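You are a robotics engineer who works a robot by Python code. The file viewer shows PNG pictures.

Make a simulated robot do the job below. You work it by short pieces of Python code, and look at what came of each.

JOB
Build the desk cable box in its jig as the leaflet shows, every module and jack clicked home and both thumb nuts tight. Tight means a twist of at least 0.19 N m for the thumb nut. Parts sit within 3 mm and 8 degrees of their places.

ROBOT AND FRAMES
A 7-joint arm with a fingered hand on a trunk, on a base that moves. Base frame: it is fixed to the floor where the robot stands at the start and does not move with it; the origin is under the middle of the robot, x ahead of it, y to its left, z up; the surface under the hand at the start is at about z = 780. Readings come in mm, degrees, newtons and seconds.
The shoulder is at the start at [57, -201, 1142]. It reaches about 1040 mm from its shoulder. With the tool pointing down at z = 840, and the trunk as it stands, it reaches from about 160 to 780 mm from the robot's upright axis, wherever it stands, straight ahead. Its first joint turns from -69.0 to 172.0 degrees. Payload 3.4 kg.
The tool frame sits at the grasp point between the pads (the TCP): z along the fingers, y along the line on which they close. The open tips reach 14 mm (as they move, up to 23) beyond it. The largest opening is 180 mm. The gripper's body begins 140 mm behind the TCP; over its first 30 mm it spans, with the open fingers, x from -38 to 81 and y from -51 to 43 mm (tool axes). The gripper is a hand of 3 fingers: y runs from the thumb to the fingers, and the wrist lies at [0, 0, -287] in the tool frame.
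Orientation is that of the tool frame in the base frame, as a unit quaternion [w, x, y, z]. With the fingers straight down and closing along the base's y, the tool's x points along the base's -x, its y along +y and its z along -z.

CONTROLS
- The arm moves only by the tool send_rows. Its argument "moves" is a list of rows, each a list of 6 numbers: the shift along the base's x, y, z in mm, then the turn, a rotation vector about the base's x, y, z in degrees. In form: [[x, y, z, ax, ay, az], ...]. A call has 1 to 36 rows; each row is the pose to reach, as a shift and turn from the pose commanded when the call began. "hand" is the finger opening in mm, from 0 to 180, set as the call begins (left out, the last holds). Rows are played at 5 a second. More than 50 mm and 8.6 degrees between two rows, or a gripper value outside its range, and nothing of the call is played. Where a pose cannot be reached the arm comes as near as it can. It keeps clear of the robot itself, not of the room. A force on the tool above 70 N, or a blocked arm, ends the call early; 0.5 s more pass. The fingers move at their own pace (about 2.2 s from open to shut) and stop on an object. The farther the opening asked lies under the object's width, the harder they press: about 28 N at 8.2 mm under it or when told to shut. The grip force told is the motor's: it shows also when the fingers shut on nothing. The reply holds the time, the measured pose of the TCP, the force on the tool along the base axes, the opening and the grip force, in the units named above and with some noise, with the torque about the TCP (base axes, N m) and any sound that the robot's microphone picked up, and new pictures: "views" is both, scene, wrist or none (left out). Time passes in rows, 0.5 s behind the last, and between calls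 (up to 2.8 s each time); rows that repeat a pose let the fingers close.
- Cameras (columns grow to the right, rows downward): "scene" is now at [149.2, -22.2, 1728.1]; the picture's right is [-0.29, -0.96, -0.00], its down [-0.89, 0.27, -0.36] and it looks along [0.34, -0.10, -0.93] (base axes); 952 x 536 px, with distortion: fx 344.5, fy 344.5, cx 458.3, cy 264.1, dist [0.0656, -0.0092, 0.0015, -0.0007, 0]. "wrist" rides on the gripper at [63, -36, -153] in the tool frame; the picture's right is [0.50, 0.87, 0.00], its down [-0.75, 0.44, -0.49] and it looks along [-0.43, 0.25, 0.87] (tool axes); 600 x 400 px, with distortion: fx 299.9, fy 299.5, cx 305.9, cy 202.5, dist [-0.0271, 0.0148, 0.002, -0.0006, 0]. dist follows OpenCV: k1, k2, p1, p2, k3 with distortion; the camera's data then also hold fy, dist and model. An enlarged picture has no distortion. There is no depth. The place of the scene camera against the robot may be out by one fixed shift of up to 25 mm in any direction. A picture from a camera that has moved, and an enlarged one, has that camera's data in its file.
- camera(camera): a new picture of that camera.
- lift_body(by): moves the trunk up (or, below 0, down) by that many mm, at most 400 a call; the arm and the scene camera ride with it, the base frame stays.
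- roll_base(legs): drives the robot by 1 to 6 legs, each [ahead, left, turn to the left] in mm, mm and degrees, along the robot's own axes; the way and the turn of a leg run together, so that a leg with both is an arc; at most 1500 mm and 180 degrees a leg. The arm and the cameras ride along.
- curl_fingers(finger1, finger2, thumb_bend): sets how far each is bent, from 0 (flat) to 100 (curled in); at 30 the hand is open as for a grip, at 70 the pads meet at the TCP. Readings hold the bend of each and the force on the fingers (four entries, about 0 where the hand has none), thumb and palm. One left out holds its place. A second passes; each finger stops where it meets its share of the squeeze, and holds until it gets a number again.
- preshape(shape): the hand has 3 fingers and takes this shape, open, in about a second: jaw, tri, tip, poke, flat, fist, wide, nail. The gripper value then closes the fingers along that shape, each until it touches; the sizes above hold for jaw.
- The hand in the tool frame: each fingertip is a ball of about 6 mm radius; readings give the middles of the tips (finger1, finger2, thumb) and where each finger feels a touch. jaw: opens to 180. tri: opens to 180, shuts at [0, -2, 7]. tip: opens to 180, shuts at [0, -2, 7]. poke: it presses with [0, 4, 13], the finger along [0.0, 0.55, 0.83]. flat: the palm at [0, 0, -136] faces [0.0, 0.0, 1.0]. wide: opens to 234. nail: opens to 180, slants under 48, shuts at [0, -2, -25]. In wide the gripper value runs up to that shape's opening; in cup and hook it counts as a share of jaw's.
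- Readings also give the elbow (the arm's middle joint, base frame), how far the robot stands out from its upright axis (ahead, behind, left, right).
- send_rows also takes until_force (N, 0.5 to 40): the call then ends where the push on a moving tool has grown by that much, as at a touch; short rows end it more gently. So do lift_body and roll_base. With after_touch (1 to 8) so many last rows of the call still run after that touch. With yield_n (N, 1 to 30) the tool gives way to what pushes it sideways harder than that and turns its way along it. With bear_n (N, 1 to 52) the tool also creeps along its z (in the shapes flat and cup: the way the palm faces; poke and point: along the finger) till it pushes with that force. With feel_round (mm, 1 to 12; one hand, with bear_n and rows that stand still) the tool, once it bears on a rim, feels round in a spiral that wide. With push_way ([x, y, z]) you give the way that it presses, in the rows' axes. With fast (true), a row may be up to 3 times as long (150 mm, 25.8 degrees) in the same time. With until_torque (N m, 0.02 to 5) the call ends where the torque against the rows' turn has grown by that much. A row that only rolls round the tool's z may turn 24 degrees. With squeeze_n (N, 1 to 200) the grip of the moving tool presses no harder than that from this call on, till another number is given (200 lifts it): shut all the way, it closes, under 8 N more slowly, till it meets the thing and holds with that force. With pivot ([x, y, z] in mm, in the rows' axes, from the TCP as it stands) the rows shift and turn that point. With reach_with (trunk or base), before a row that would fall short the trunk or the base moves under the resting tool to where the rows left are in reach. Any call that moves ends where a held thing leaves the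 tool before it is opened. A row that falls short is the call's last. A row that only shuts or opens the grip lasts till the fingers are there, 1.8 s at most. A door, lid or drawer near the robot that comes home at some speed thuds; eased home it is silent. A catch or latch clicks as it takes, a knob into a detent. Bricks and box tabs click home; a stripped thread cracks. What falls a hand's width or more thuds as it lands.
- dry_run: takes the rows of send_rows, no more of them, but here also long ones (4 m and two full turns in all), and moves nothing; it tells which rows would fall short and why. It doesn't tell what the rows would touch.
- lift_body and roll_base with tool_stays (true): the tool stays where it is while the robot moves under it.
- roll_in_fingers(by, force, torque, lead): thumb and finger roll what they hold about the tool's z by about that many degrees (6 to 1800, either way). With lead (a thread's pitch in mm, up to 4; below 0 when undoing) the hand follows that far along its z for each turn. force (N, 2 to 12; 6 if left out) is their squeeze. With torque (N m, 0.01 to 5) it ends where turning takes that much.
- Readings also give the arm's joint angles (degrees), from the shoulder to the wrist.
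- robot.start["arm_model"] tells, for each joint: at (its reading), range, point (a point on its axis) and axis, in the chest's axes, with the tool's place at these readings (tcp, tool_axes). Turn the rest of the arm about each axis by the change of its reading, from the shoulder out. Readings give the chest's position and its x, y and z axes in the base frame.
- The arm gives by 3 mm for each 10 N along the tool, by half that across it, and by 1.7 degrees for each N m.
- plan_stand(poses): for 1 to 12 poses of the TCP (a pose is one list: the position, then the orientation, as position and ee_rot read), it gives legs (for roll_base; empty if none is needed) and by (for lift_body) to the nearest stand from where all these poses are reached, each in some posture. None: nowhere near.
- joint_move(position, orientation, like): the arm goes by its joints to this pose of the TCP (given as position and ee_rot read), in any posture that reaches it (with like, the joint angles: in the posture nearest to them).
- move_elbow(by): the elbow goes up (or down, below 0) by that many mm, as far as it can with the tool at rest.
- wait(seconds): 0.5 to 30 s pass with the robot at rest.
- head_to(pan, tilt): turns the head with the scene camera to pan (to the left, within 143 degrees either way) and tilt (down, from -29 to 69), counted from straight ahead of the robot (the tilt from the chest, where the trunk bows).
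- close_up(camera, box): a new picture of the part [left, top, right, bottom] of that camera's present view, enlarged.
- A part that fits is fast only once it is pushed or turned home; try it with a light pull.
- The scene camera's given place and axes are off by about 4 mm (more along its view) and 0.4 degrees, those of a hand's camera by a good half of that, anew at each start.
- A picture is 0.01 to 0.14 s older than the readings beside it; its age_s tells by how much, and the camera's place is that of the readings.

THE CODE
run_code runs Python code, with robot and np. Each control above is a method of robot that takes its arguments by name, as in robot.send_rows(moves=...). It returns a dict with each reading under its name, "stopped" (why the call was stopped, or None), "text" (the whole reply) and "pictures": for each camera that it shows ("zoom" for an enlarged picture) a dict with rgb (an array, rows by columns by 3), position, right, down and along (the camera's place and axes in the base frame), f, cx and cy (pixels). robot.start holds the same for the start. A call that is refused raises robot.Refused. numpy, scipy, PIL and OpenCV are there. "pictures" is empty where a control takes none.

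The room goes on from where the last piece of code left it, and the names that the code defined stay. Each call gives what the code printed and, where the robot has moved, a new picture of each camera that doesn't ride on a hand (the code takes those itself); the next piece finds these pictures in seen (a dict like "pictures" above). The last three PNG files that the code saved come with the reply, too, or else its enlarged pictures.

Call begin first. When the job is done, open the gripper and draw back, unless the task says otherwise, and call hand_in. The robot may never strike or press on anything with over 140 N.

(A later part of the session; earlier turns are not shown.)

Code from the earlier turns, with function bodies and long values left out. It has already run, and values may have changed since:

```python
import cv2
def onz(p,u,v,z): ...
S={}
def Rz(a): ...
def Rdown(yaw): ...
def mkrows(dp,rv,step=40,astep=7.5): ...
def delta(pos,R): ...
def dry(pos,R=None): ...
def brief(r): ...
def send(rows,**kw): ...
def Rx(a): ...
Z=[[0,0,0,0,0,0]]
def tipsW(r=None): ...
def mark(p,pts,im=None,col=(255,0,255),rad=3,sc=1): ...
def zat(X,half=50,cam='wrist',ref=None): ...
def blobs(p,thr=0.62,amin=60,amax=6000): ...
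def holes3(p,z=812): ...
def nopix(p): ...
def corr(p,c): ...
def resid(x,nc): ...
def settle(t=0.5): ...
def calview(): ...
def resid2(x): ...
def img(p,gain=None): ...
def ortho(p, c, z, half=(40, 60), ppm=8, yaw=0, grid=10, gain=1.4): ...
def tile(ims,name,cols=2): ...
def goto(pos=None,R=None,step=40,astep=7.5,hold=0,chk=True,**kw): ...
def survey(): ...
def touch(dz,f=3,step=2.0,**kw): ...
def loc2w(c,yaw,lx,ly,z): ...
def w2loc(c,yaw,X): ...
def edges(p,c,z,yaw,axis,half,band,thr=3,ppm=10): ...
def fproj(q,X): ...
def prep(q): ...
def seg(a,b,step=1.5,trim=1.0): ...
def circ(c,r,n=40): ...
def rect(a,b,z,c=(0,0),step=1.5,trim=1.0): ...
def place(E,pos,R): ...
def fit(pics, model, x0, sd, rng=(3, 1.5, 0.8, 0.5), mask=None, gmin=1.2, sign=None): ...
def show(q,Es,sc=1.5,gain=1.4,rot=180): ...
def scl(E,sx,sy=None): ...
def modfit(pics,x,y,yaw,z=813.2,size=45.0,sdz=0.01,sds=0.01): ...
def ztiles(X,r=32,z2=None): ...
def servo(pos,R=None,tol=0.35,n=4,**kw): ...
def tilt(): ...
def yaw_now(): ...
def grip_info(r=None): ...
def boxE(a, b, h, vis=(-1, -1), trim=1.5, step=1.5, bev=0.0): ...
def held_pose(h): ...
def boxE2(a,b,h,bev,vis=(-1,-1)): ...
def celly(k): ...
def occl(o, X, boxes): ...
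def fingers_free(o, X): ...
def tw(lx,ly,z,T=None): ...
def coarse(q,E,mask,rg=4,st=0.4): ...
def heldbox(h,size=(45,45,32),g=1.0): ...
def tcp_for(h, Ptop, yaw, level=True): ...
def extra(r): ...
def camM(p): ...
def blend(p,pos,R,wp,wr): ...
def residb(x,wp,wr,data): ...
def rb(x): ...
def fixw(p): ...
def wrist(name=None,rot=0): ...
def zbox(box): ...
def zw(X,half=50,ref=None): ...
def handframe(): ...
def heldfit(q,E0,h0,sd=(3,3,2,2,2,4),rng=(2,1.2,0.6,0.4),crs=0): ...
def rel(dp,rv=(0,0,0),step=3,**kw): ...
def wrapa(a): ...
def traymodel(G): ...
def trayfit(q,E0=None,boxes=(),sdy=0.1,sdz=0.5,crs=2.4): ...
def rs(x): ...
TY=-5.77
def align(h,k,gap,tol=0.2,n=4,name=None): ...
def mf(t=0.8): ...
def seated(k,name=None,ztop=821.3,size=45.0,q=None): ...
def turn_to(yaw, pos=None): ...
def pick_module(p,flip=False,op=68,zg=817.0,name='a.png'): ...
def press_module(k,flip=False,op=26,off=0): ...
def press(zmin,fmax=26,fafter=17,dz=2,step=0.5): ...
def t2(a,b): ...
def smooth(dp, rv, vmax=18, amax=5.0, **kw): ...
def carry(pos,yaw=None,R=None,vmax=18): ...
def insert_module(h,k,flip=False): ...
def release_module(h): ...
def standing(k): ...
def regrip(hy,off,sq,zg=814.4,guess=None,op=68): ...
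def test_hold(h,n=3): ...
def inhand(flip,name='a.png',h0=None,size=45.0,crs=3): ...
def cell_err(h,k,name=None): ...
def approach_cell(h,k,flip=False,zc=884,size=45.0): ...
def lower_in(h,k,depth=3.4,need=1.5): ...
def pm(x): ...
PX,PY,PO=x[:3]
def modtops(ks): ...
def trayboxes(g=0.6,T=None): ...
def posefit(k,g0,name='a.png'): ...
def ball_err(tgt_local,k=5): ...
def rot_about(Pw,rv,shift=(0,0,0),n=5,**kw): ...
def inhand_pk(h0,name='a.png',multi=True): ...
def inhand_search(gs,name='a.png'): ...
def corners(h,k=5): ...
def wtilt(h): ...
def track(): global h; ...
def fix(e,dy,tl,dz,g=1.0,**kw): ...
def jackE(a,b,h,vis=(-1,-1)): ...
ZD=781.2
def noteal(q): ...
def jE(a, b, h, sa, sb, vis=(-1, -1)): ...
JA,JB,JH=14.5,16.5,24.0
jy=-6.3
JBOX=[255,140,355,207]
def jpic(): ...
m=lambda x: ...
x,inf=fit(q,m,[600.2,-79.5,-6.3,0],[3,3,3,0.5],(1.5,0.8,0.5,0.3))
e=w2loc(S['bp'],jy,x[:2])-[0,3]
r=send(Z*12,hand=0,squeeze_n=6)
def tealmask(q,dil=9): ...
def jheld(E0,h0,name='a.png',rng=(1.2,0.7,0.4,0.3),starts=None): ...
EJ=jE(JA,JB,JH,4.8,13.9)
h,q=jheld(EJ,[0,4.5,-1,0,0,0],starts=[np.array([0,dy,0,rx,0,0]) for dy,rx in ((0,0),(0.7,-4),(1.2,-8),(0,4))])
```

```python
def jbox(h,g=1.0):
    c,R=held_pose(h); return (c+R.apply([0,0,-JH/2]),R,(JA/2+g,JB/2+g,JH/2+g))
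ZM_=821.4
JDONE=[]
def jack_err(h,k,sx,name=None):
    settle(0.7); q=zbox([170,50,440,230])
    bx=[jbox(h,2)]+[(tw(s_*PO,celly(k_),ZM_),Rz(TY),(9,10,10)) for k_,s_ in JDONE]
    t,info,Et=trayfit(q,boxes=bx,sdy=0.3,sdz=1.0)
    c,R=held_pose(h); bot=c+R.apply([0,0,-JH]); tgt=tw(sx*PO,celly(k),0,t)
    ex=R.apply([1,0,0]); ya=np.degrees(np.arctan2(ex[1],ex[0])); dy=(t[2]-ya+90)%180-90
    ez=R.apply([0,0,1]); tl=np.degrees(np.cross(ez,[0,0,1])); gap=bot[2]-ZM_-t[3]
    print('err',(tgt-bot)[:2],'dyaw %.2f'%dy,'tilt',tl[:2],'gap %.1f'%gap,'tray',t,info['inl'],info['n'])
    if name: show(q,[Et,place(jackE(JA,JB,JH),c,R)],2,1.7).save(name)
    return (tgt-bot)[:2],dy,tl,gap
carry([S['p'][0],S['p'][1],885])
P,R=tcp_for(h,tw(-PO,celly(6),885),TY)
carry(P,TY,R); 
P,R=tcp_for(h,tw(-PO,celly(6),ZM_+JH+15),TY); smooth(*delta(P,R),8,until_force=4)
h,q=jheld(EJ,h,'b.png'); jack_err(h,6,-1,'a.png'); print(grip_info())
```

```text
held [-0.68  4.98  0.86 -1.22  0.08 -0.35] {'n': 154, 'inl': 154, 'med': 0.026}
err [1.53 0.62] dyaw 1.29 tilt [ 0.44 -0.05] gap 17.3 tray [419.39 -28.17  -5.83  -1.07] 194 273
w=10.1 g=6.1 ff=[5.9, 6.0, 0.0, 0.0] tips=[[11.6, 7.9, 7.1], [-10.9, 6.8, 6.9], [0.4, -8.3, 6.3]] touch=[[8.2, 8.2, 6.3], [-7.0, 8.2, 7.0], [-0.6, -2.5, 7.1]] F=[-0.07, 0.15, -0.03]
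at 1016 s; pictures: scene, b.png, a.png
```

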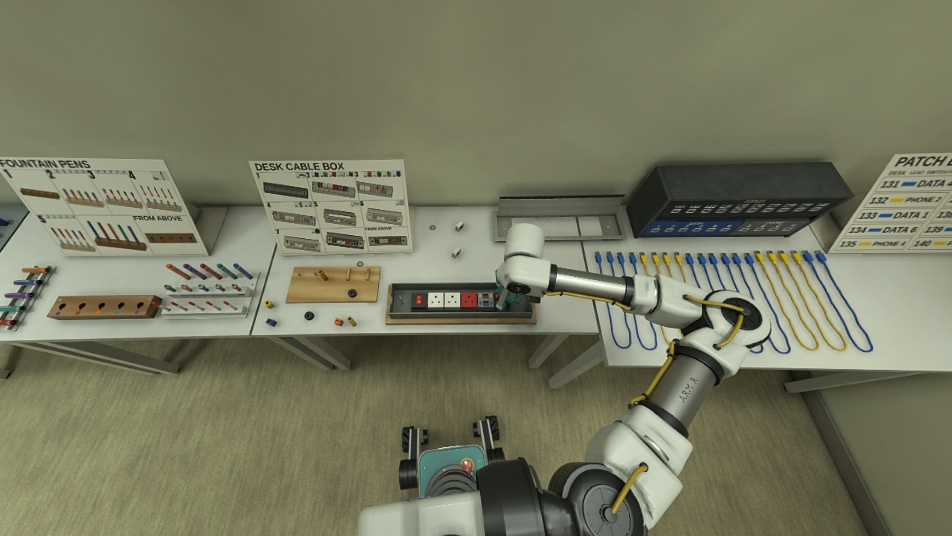

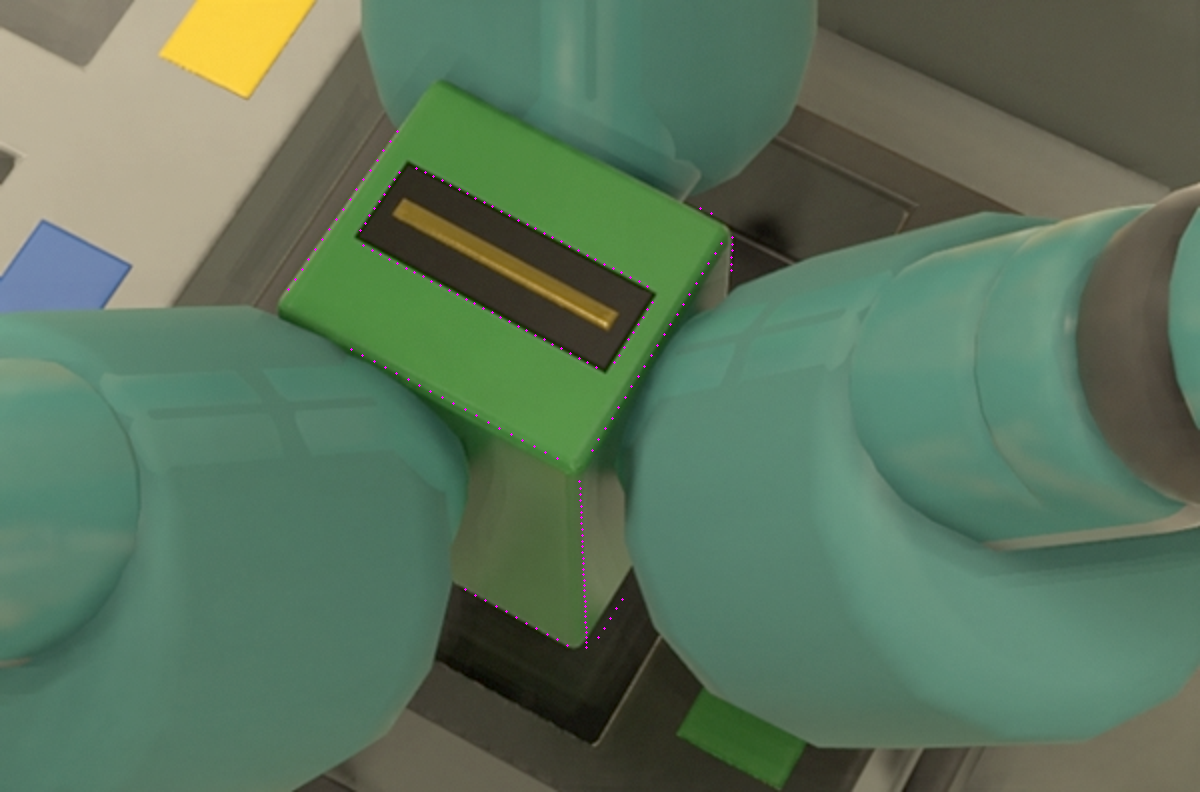

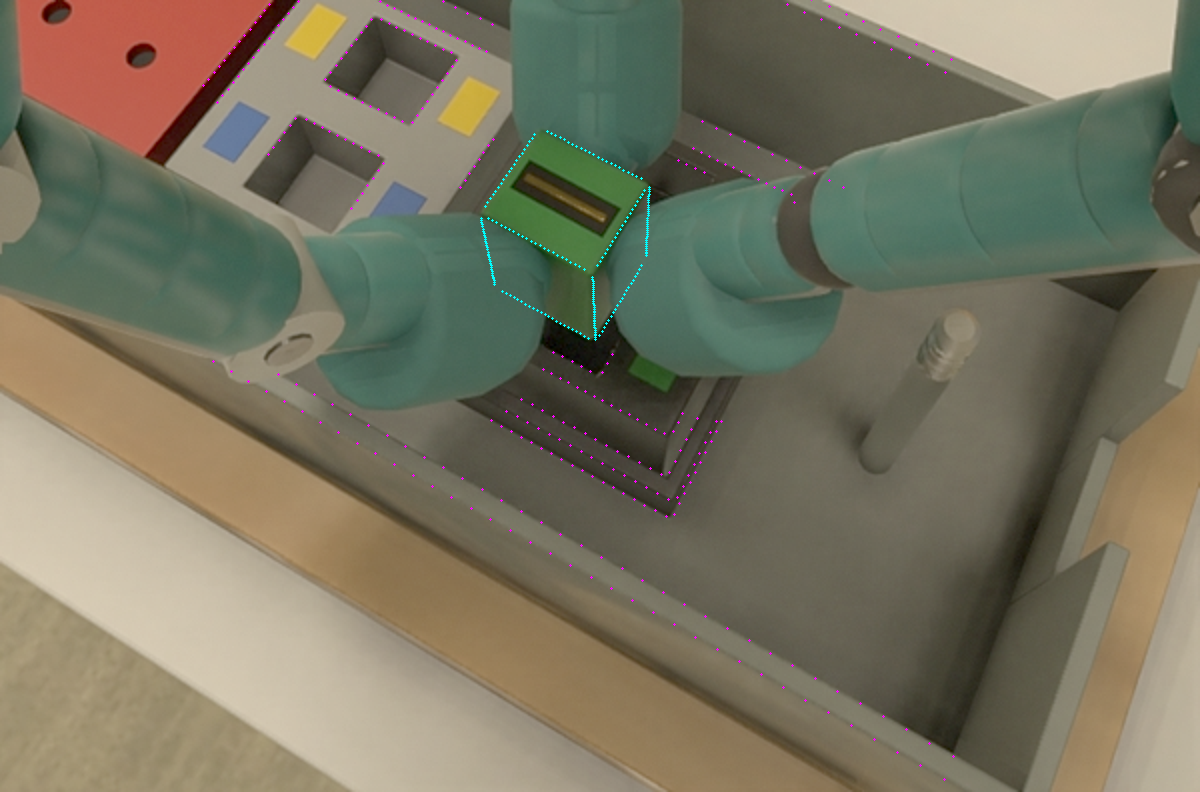

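```python
def jheld(E0,h0,name='a.png',rng=(1.2,0.7,0.4,0.3),starts=None,sd=(2,2,0.15,5,3,3),q=None):
    if q is None: settle(0.6); q=tealmask(zbox(JBOX))
    best=None
    for s_ in (starts or [np.zeros(6)]):
        h,info,E=heldfit(q,E0,np.array(h0)+s_,sd,rng)
        if best is None or info['inl']>best[1]['inl']: best=(h,info,E)
    h,info,E=best; print('held',h,info)
    if name:
        uv=fproj(q,E[:,:3]).astype(int); ok=q['_teal'][uv[:,1].clip(0,395),uv[:,0].clip(0,599)]==0
        show(q,[E[ok]],2).save(name)
    return h,q
def jalign(h,k,sx,gap,tol=0.25,n=4):
    for i in range(n):
        e,dy,tl,z=jack_err(h,k,sx)
        if np.linalg.norm(e)<tol and abs(dy)<0.6 and abs(z-gap)<0.8: return True
        c,R=held_pose(h); piv=c+R.apply([0,0,-JH])-S['bp']
        r=rel([e[0],e[1],gap-z if abs(z-gap)>0.7 else 0],[tl[0]*(abs(tl[0])>0.6),tl[1]*(abs(tl[1])>0.6),dy if abs(dy)>0.4 else 0],pivot=list(map(float,piv)),until_force=2)
        if r['stopped']: print(r['stopped']); return False
    jack_err(h,k,sx)
h[2]=-0.4; h,q=jheld(EJ,h,None)
jalign(h,6,-1,3.0)
h,q=jheld(EJ,h,'b.png'); jack_err(h,6,-1,'a.png');
```

```text
held [-0.61  5.02  0.65 -0.78  0.12  0.21] {'n': 165, 'inl': 161, 'med': 0.041}
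err [1.46 0.44] dyaw 0.73 tilt [-0.01 -0.03] gap 17.1 tray [419.41 -28.13  -5.84  -1.09] 195 271
err [-0.84 -0.43] dyaw 0.23 tilt [-0.1  -0.15] gap 3.0 tray [419.27 -28.54  -5.8   -0.59] 171 261
err [0.19 0.23] dyaw 0.27 tilt [ 0.  -0.1] gap 3.1 tray [419.27 -27.66  -5.81  -1.52] 172 241
err [0.17 0.15] dyaw 0.25 tilt [ 0.   -0.09] gap 3.4 tray [418.68 -27.82  -5.78  -2.29] 169 239
held [-0.64  5.02  0.7  -1.23  0.07 -0.13] {'n': 153, 'inl': 153, 'med': 0.032}
err [0.19 0.33] dyaw 0.58 tilt [ 0.46 -0.09] gap 3.4 tray [418.61 -27.82  -5.78  -2.23] 168 246
at 1023 s; pictures: scene, b.png, a.png
```

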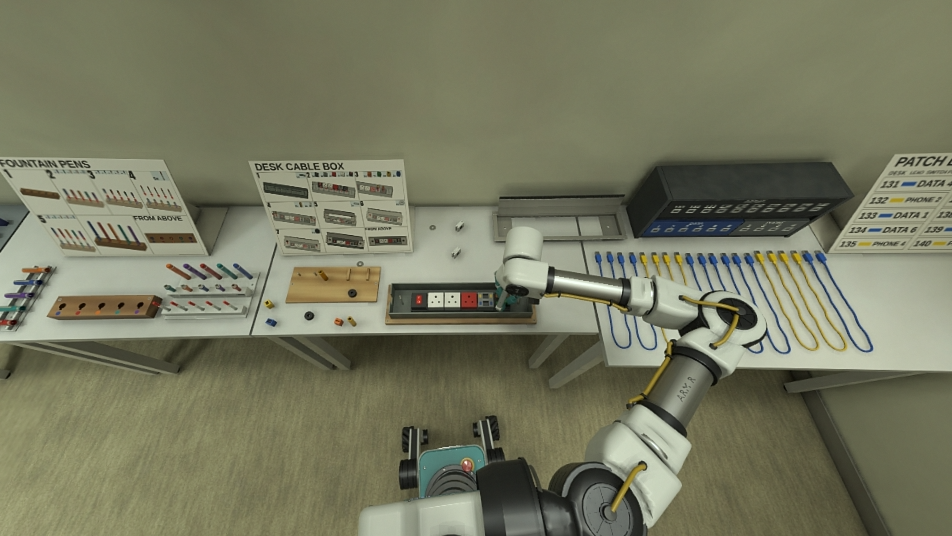

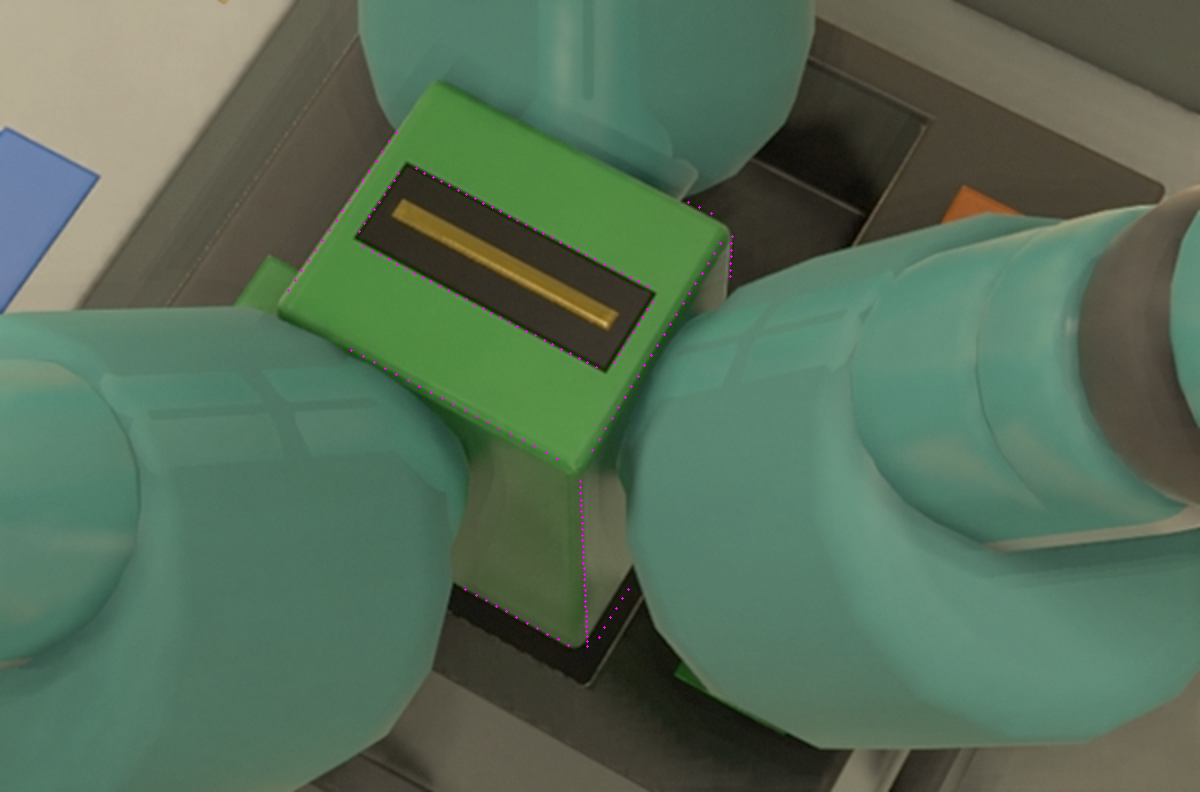

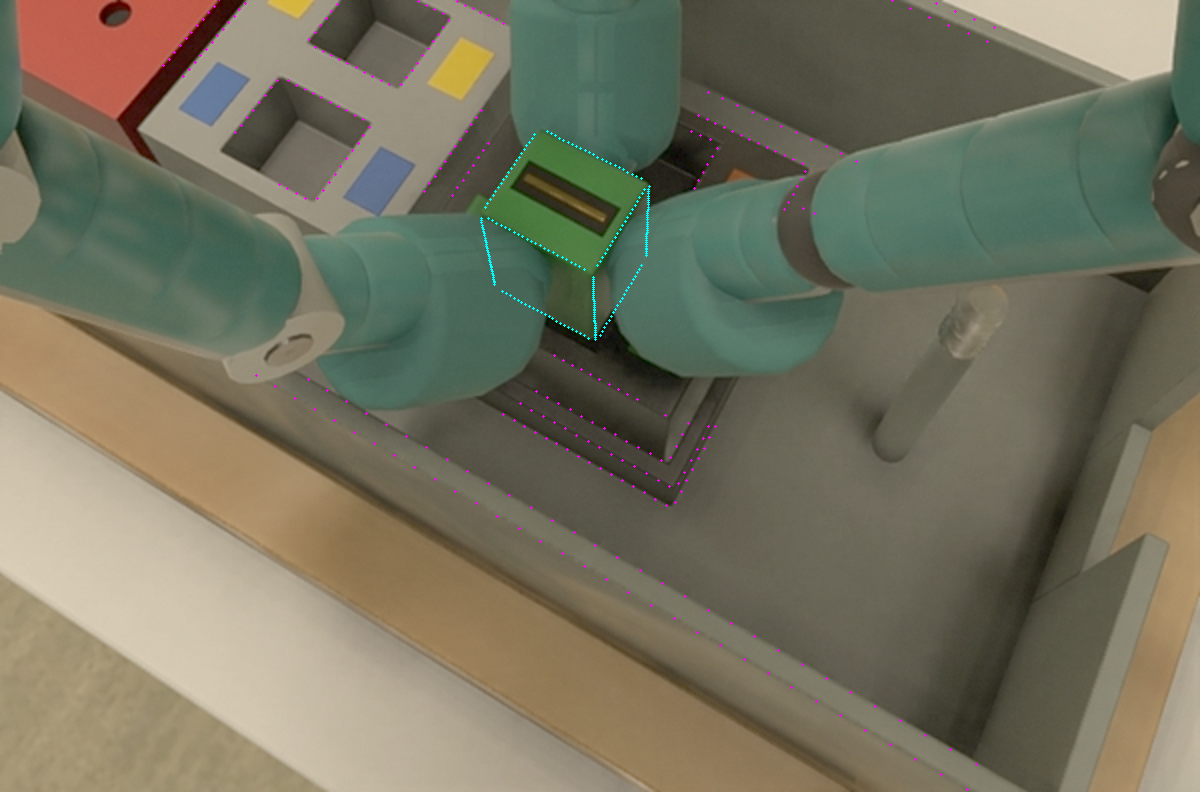

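```python
z0=S['p'][2]
r=send([[0.1,0.15,-0.6*i,0,0,0] for i in range(1,17)],until_force=2.5); extra(r); print(brief(r))
f,_=mf(); print(f,grip_info())
h2,q=jheld(EJ,h,'b.png',sd=(2,2,1,5,3,3)); jack_err(h2,6,-1,'a.png');
```

```text
! stopped in row 7: the force on the tool changed by as much as was asked; the commanded pose now lies on the row's line, as far along as the tool got
t=1025.4 pos=[ 394.7 -153.6  845. ] F=[-0.2, -0.4, 2.1] T=[0.01, 0.0, 0.01] w=10.2 g=5.5 stop=stopped in row 7: the force on the tool changed by as much as was asked; the commanded pose now lies on the row's line, as far along as the tool got
[-0.19 -0.69  1.65] w=10.2 g=5.5 ff=[6.2, 6.3, 0.1, 0.0] tips=[[11.6, 7.9, 7.1], [-10.9, 6.8, 6.9], [0.4, -8.3, 6.3]] touch=[[7.8, 8.1, 8.2], [-7.3, 6.2, 6.9], [0.7, -2.9, 6.9]] F=[-0.19, -0.69, 1.65]
held [-0.71  4.93  1.07 -1.67  0.09 -0.16] {'n': 162, 'inl': 162, 'med': 0.028}
err [0.32 0.24] dyaw 0.59 tilt [ 0.8 -0.1] gap 2.1 tray [419.11 -28.19  -5.85  -1.33] 166 239
at 1027 s; pictures: scene, b.png, a.png
```

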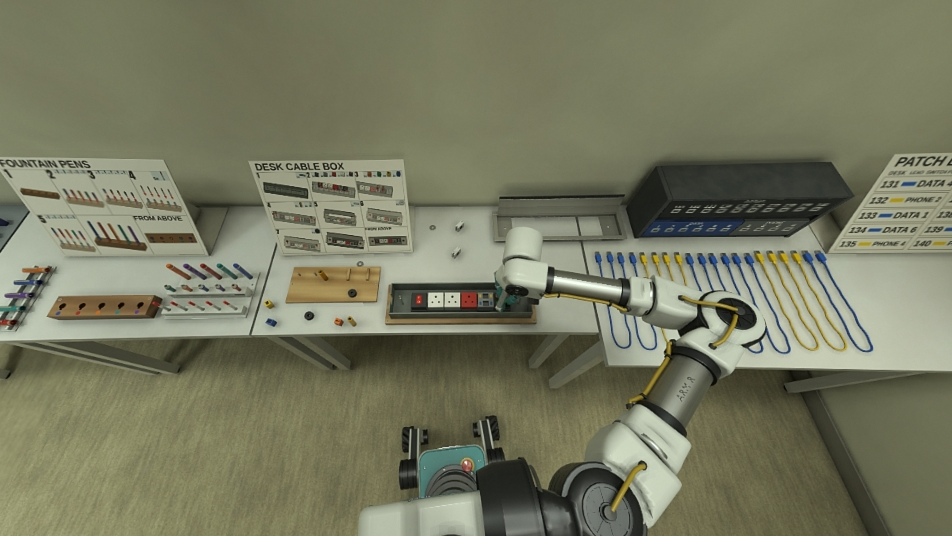

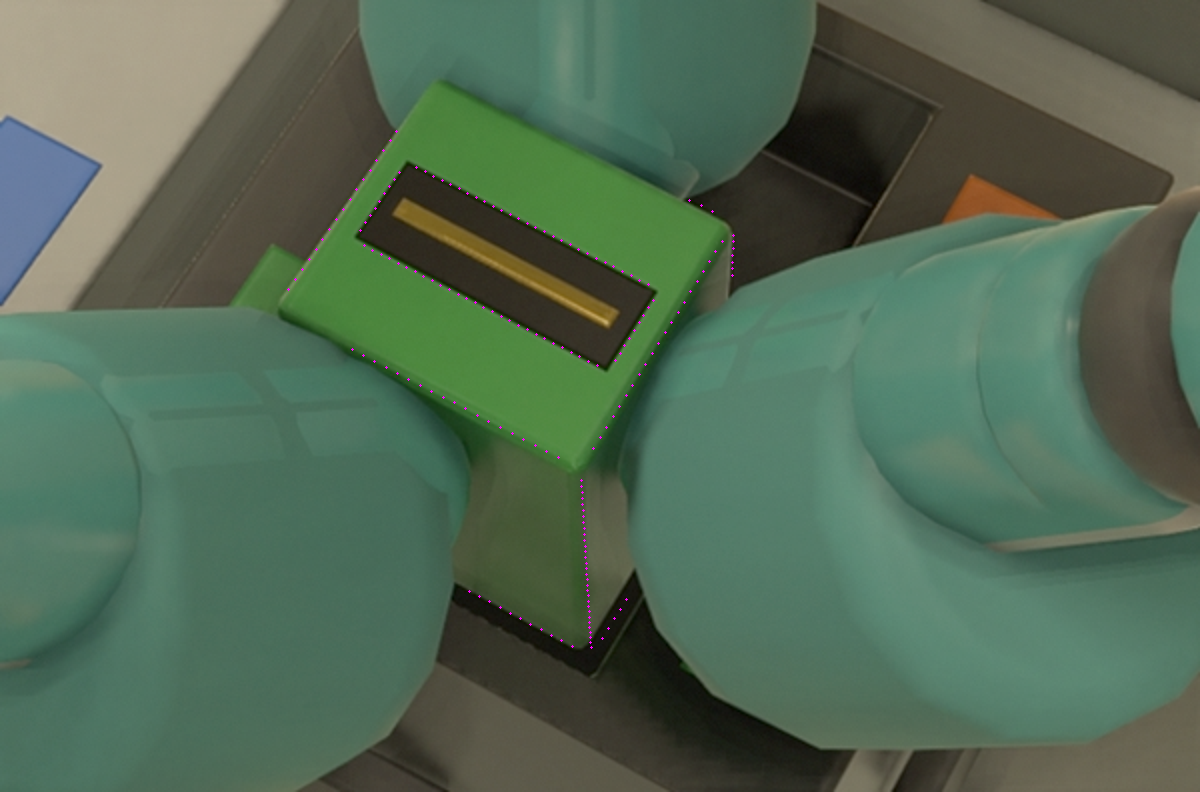

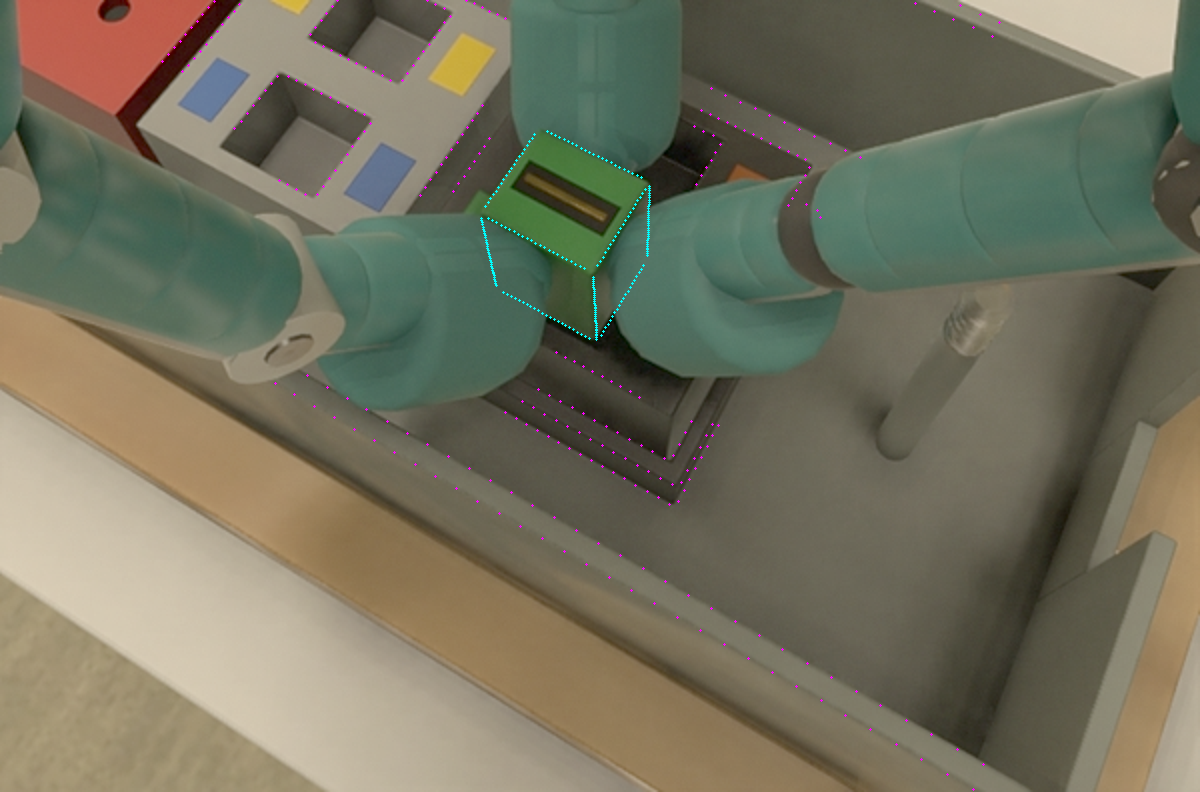

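```python
d=Rz(TY).apply([-0.65,-0.3,0])
rows=[[0,0,0.8,0,0,0],[d[0],d[1],0.8,0,0,0],[d[0],d[1],0.8,0,0,0]]+[[d[0],d[1],0.8-0.6*i,0,0,0] for i in range(1,15)]
r=send(rows,until_force=3); extra(r); print(brief(r))
f,_=mf(); print(f,grip_info())
h2,q=jheld(EJ,h,'b.png',sd=(2,2,1,5,3,3)); jack_err(h2,6,-1,None);
```

```text
! stopped in row 15: the force on the tool changed by as much as was asked; the commanded pose now lies on the row's line, as far along as the tool got
t=1031.0 pos=[ 395.1 -154.8  840.5] F=[0.5, 0.0, 1.6] T=[0.0, -0.04, 0.0] w=10.2 g=6.0 stop=stopped in row 15: the force on the tool changed by as much as was asked; the commanded pose now lies on the row's line, as far along as the tool got
[-0.06 -0.53  1.43] w=10.2 g=5.9 ff=[6.2, 6.3, 0.0, 0.0] tips=[[11.6, 7.9, 7.1], [-10.9, 6.8, 6.9], [0.4, -8.3, 6.3]] touch=[[7.7, 8.5, 7.1], [-6.9, 6.7, 6.9], [0.0, -3.0, 6.9]] F=[-0.06, -0.53, 1.43]
held [-0.12  5.41 -0.23 -1.15 -1.89  0.15] {'n': 168, 'inl': 168, 'med': 0.03}
err [-0.66 -0.14] dyaw 0.34 tilt [0.48 1.86] gap -3.9 tray [419.21 -28.61  -5.74  -1.08] 149 216
at 1033 s; pictures: scene, b.png
```

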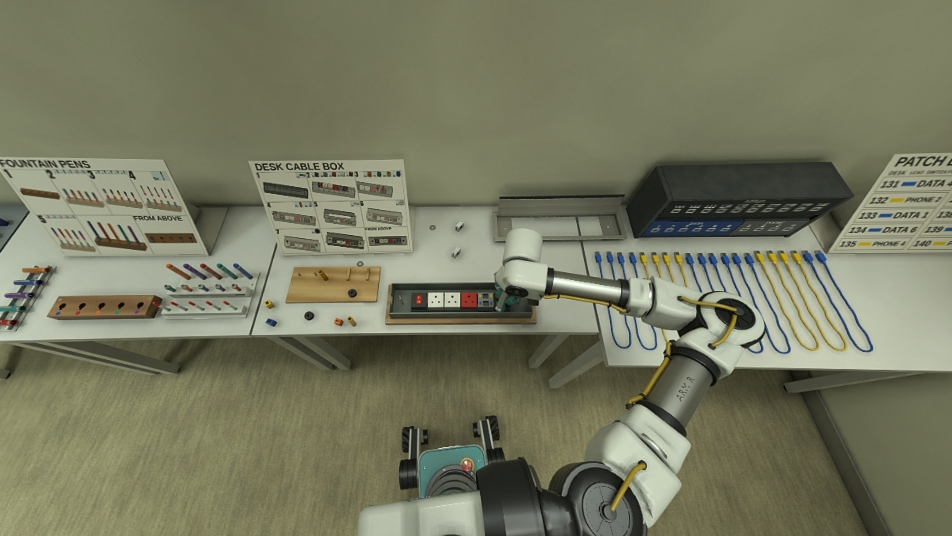

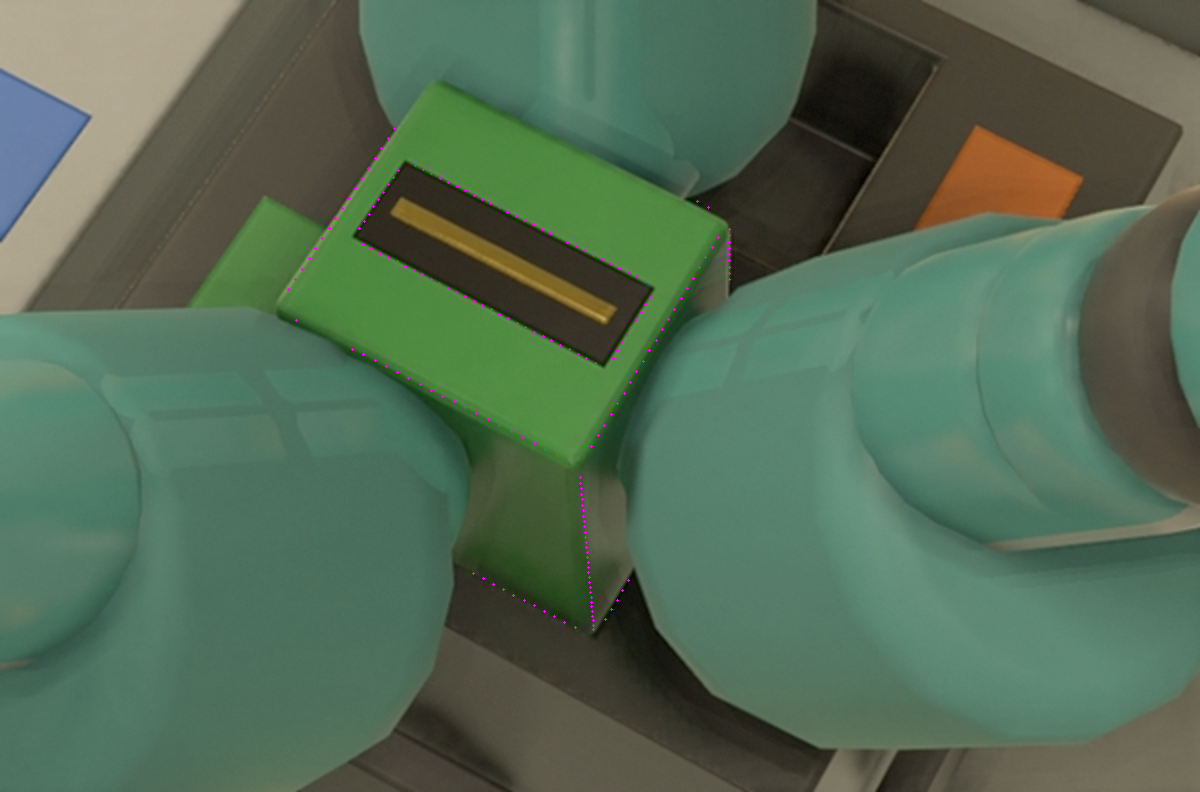

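```python
r=send(Z*3,hand=0,squeeze_n=8)
sn=press(836.0,fmax=16,fafter=12,dz=1.2,step=0.4); print(sn,grip_info())
h2,q=jheld(EJ,h,'b.png',sd=(2,2,3,5,3,3),rng=(2,1.2,0.7,0.4))
```

```text
z 840.4 [-0.63 -0.94  1.05] [] 
  z 840.0 [-0.43 -1.19  3.11] [] 
  z 839.8 [-0.67 -0.32  3.99] [] 
  z 838.2 [-0.93 -0.67  3.06] [] 
  z 836.6 [-0.83 -0.64  4.54] [] 
  z 836.4 [-0.67 -0.59  5.63] [] 
  z 836.1 [-1.34  0.19  6.72] [] 
  z 836.3 [-1.16 -0.74  8.09] [] 
  z 835.9 [-0.94 -0.26  9.23] [] 
False w=13.3 g=8.2 ff=[9.5, 9.0, 0.0, 0.0] tips=[[11.3, 6.9, 5.6], [-10.8, 7.1, 5.6], [0.1, -8.0, 5.7]] touch=[[8.5, 6.5, 6.8], [-7.0, 7.5, 6.2], [-0.2, -4.1, 8.7]] F=[-0.94, -0.26, 9.23]
held [-1.94  4.35  5.3  -5.24  1.82 -0.24] {'n': 153, 'inl': 152, 'med': 0.056}
at 1046 s; pictures: scene, b.png
```

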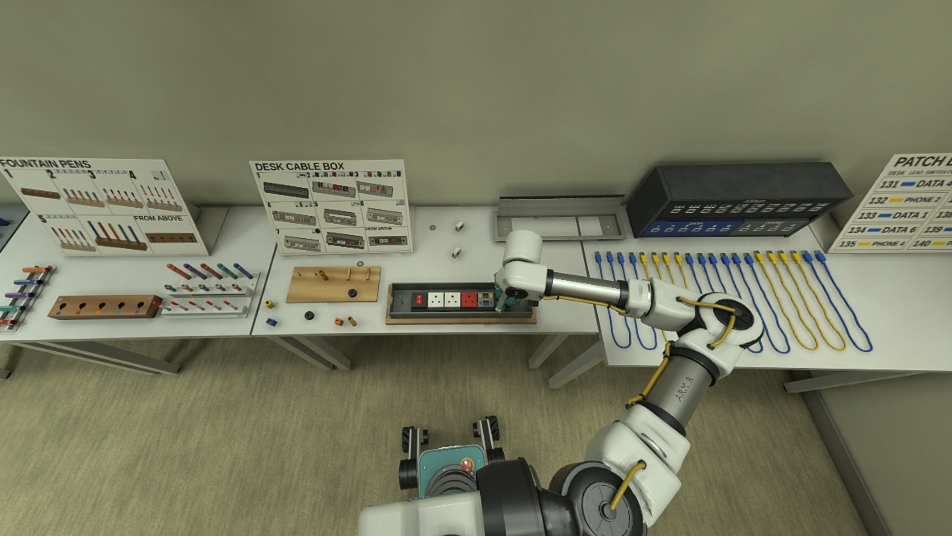

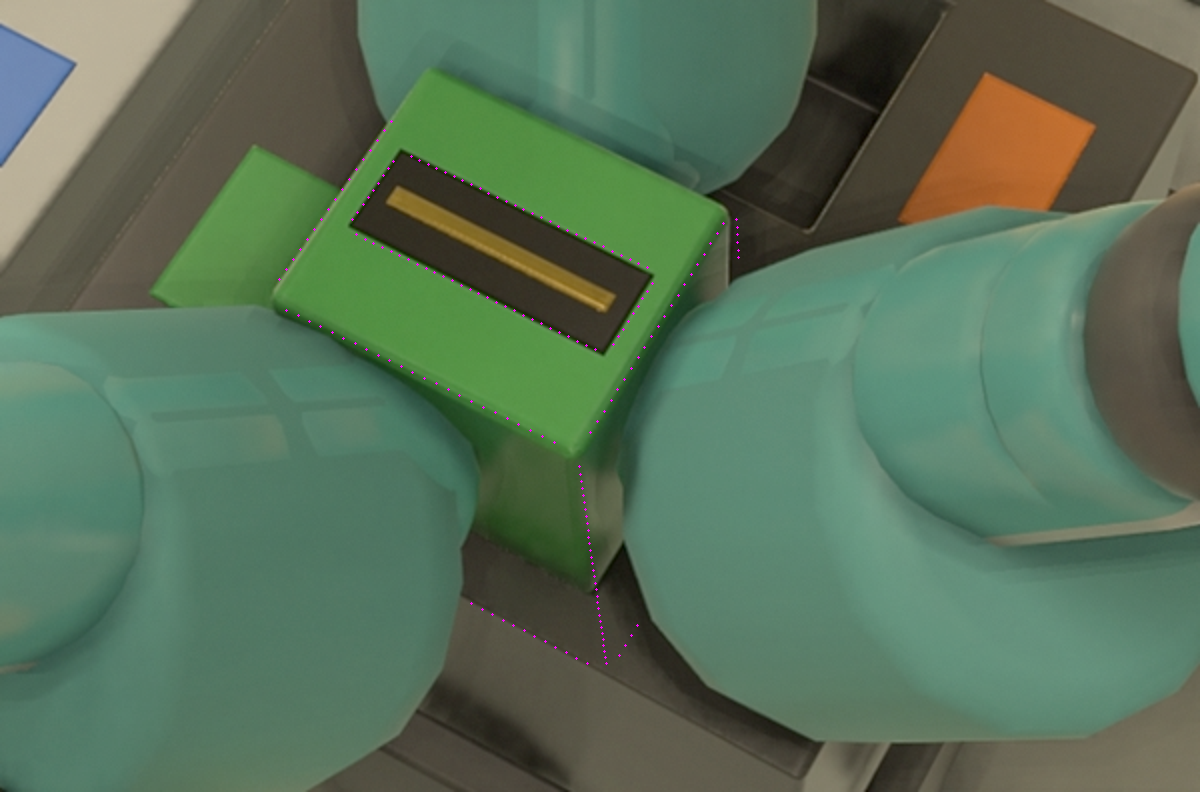

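```python
rel([0,0,3.5],step=1); print(mf())
r=send(Z*5,hand=26,squeeze_n=200); extra(r); print(grip_info())
rel([0,0,25],step=5); settle(0.6)
q=jpic(); img(q,1.5).rotate(180).save('a.png'); q2=zbox([170,50,440,230]); img(q2,1.6).rotate(180).resize((1200,800)).save('b.png'); print(S['bp'])
```

```text
(array([-0.5 , -0.15,  3.36]), array([0.01, 0.04, 0.02]))
w=27.8 g=0.1 ff=[0.0, 2.7, 0.0, 0.1] tips=[[16.7, 9.2, 7.2], [-18.5, 10.9, 7.6], [1.2, -19.9, 7.2]] touch=[None, [-16.5, 14.1, 14.2], None] F=[-0.61, -0.31, 2.66]
[ 395.02 -154.47  858.94]
at 1052 s; pictures: scene, a.png, b.png
```

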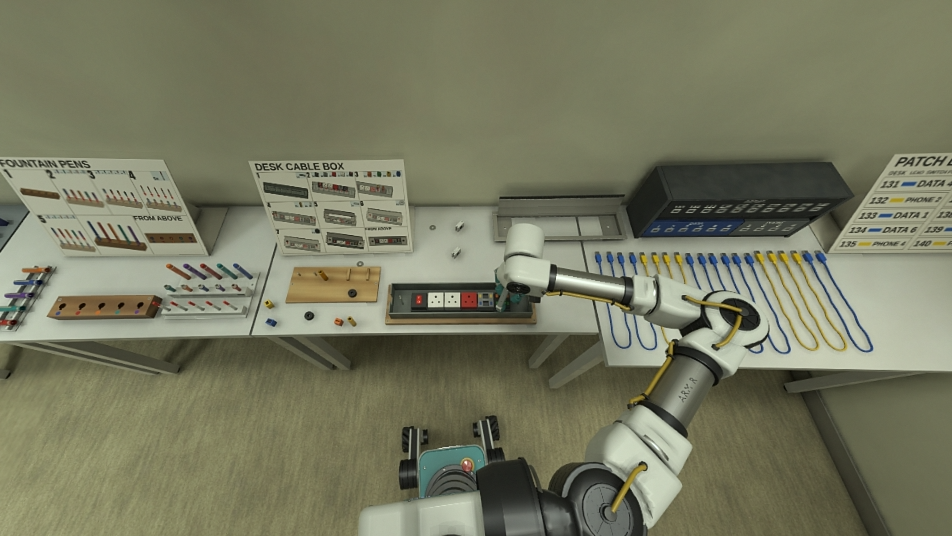

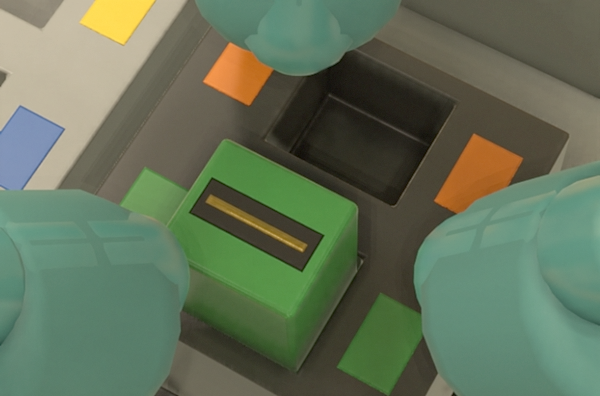

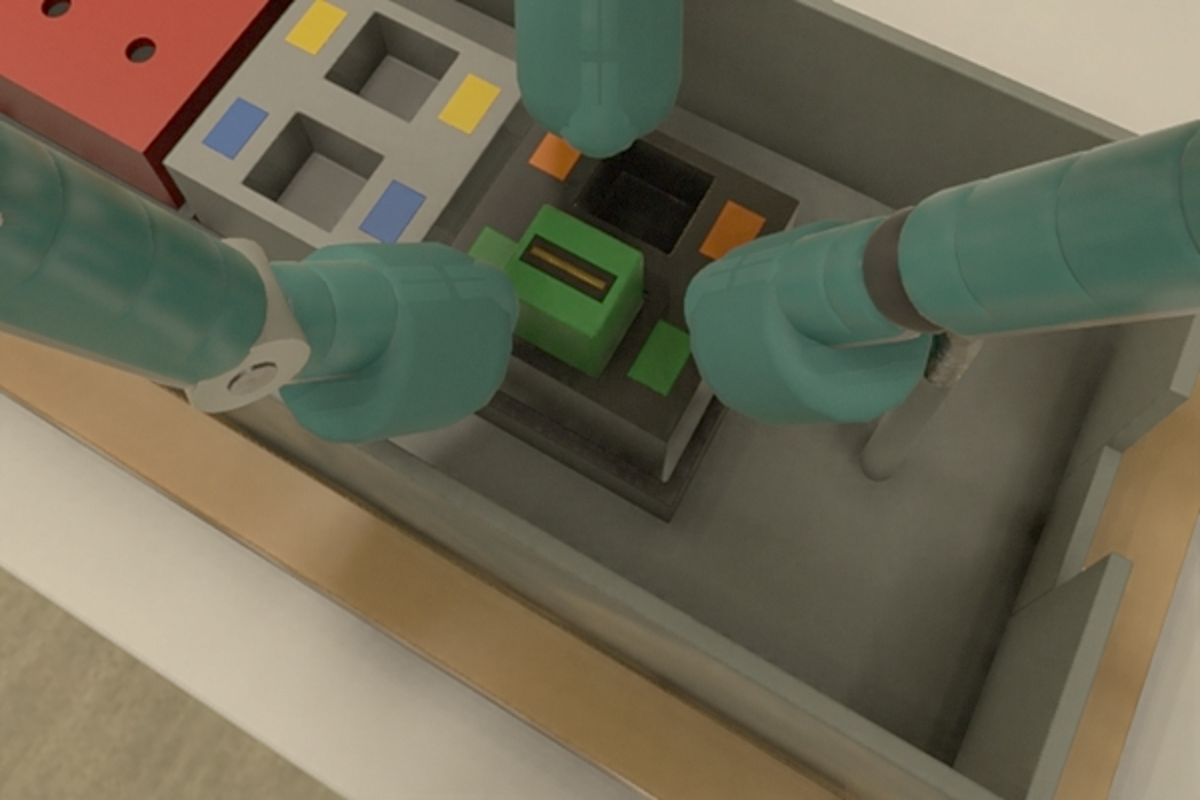

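```python
def press2(zmin,fmax=26,fafter=15,dz=1.5,step=0.5,n=24):
    snapped=False
    for i in range(n):
        r=send(mkrows(np.array([0,0,-dz]),np.zeros(3),step))
        hs=[l for l in r['text'].split('\n') if l.startswith('heard')]
        f,t_=mf(0.5); hs+=[l for l in S['r']['text'].split('\n') if l.startswith('heard')]
        print('  z %.1f'%S['p'][2],f,hs,r['stopped'] or '')
        snapped|=any('snap' in x or 'click' in x for x in hs)
        if (snapped and f[2]>fafter) or f[2]>fmax or S['p'][2]<zmin: break
    return snapped
TCn=(419.1,-28.3,TY)
r=send(Z*6,hand=1); print(grip_info())
P=tw(-PO,celly(6),859,TCn); servo(P,Rdown(TY))
r=touch(-14,f=2.5,step=1.5); print(brief(r))
sn=press2(838); print(sn,grip_info())
```

```text
w=0.0 g=28.4 ff=[0.0, 0.0, 0.0, 0.0] tips=[[2.5, 3.4, 7.0], [-3.0, 3.5, 8.1], [-0.2, -1.9, 5.6]] touch=None F=[-0.08, -0.09, -0.08]
  ! stopped in row 9: the force on the tool changed by as much as was asked; the commanded pose now lies on the row's line, as far along as the tool got
t=1062.0 pos=[ 396.  -148.4  849.9] F=[0.0, -0.1, 0.9] T=[-0.01, -0.04, -0.01] w=0.0 g=28.5 stop=stopped in row 9: the force on the tool changed by as much as was asked; the commanded pose now lies on the row's line, as far along as the tool got
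  z 849.6 [0.02 0.03 4.72] [] 
  z 849.5 [ 0.79 -0.34  6.6 ] [] 
  z 849.6 [ 0.71 -0.31  8.7 ] [] 
  z 849.3 [ 0.53 -0.03 10.45] [] 
  z 845.2 [ 0.07 -0.49  8.17] ['heard: snap'] 
  z 845.8 [ 0.24 -0.84  8.09] [] 
  z 845.4 [-1.49  0.23 11.34] [] 
  z 845.5 [-2.04 -0.82 15.57] [] 
True w=0.0 g=27.6 ff=[0.0, 0.0, 0.1, 0.1] tips=[[3.9, 3.7, 7.5], [-2.5, 2.5, 6.7], [-0.2, -1.9, 5.6]] touch=None F=[-2.04, -0.82, 15.57]
at 1072 s; pictures: scene
```

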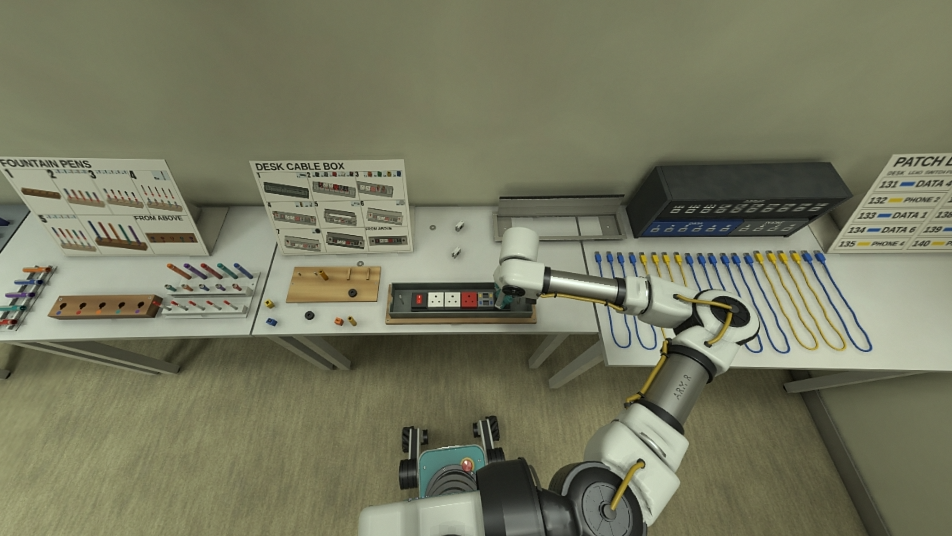

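```python
rel([0,0,8],step=2); r=goto([S['p'][0],S['p'][1],885],Rdown(TY),hand=70); settle(0.8)
JDONE=[(6,-1)]
q=ztiles(tw(0,celly(6),826),36); img(q,1.6).rotate(180).save('a.png')
goto([400,-100,915],Rdown(TY)); 
print(dry([400,335,915],Rdown(TY)))
goto([400,335,915],Rdown(TY)); goto([400,335,880],Rdown(TY),hand=90); settle(0.8)
q0=wrist('w.png',180); q=ztiles([398,328,792],45); img(q,1.4).rotate(180).save('b.png')
```

```text
every row is in reach
at 1082 s; pictures: scene, a.png, w.png, b.png
```

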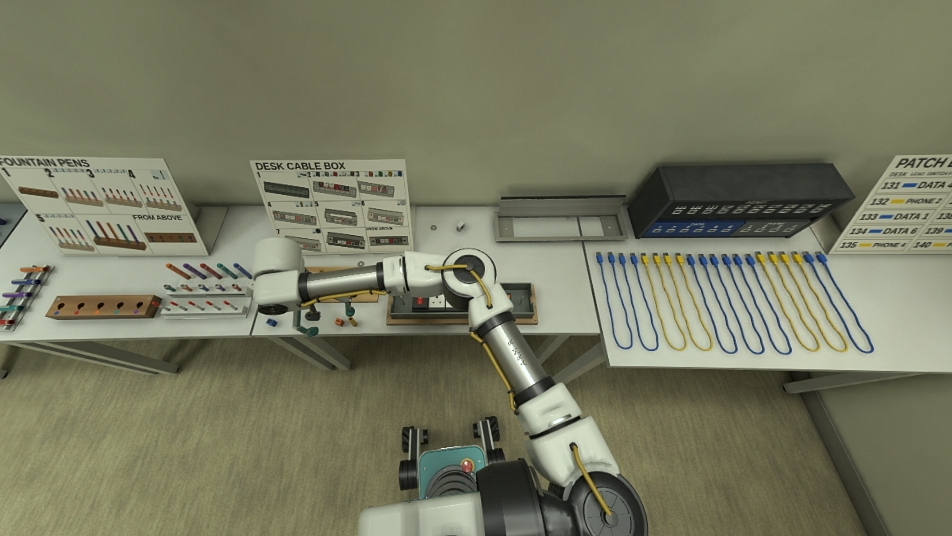

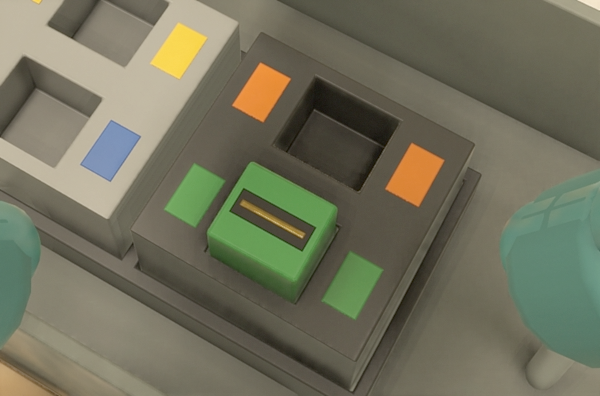

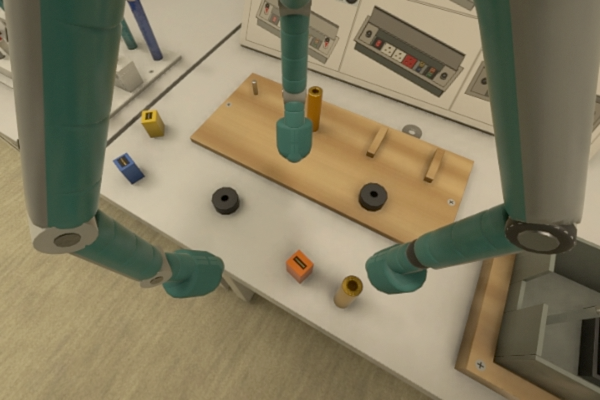

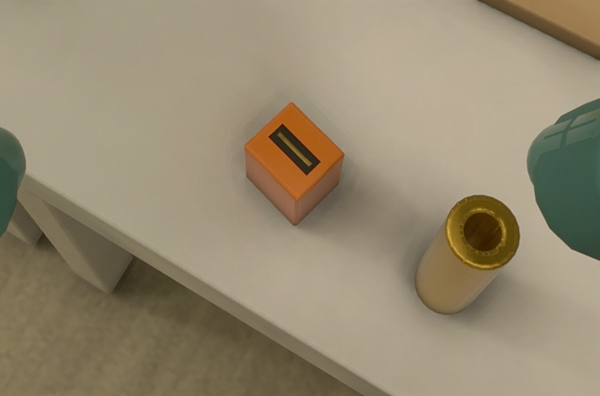

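```python
H_,W_=q['rgb'].shape[:2]
def un(u,v,q=q): return (q['rgb'].shape[1]-1-u,q['rgb'].shape[0]-1-v)
cs=[onz(q,*un(u,v),ZD+24) for u,v in ((292,102),(345,153),(296,200),(245,148))]
print(np.round(cs,1),np.mean(cs,0))
print('spacer bottom',onz(q,*un(446,281),ZD),'top',[onz(q,*un(483,231),ZD+z_) for z_ in (40,45,48)])
c=np.mean(cs,0); e=(cs[0]-cs[3]+cs[1]-cs[2]); yw=np.degrees(np.arctan2(e[1],e[0])); print(yw)
def jackfit(c,yw,sa=4.8,sb=12.5,name='a.png',q=None):
    q=q or ztiles([c[0],c[1],795],16); q=tealmask(q) 
    v=Rz(-yw).apply(q['position']-[c[0],c[1],0]); vis=(np.sign(v[0]),np.sign(v[1]))
    m=lambda x: place(jE(JA,JB,JH,x[4],x[5],vis),[x[0],x[1],ZD+JH+x[3]],Rz(x[2]))
    x,inf=fit(q,m,[c[0],c[1],yw,0,sa,sb],[3,3,5,0.5,2,2],(1.5,1.0,0.6,0.4)); print(x,inf)
    if name: show(q,[m(x)],2).save(name)
    return x
XO=jackfit(c,yw)
def cylE(r,h,o,rin=None):
    # top circle(s), the two outline sides and the near half of the bottom; o: camera in the part's frame (origin top middle)
    a=np.arctan2(o[1],o[0]); d=np.hypot(o[0],o[1]); b=np.arccos(min(0.999,r/d))
    L=[circ((0,0,0),r,48)]
    if rin: L.append(circ((0,0,0),rin,24))
    for s_ in(-1,1):
        p=r*np.array([np.cos(a+s_*b),np.sin(a+s_*b),0]); t=np.linspace(-2,-h+2,24)[:,None]
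        L.append(np.concatenate([p+t*np.array([0,0,1.]),np.tile([0,0,1.],(24,1))],1))
    t=a+np.linspace(-b,b,20); L.append(np.stack([r*np.cos(t),r*np.sin(t),np.full(20,-h),-np.sin(t),np.cos(t),0*t],1))
    return np.concatenate(L)
def spacerfit(c,zb,r=7.5,h=46,name='b.png',sdz=0.01,sdh=5):
    q=tealmask(ztiles([c[0],c[1],zb],14,zb+h))
    m=lambda x: place(cylE(x[2],x[3],q['position']-[x[0],x[1],zb+x[5]+x[3]],x[4]),[x[0],x[1],zb+x[5]+x[3]],Rz(0))
    x,inf=fit(q,m,[c[0],c[1],r,h,3.6,0],[3,3,1,sdh,1,sdz],(2,1.2,0.7,0.4)); print(x,inf)
    if name: show(q,[m(x)],2).save(name)
    return x
XS1=spacerfit(onz(q,*un(446,281),ZD),ZD)
```

```text
[[409.4 335.5 805.2]
 [403.5 320.4 805.2]
 [389.9 326.1 805.2]
 [395.7 340.7 805.2]] [399.64 330.66 805.2 ]
spacer bottom [392.9  289.84 781.2 ] top [array([395.16, 289.23, 821.2 ]), array([393.69, 289.67, 826.2 ]), array([392.8 , 289.93, 829.2 ])]
-21.5389685783507
[399.84 330.96 -23.28  -0.15   4.33  11.89] {'n': 248, 'inl': 237, 'med': 0.092}
[392.53 290.11   6.9   48.58   3.55  -0.  ] {'n': 129, 'inl': 123, 'med': 0.027}
at 1082 s; pictures: a.png, b.png
```

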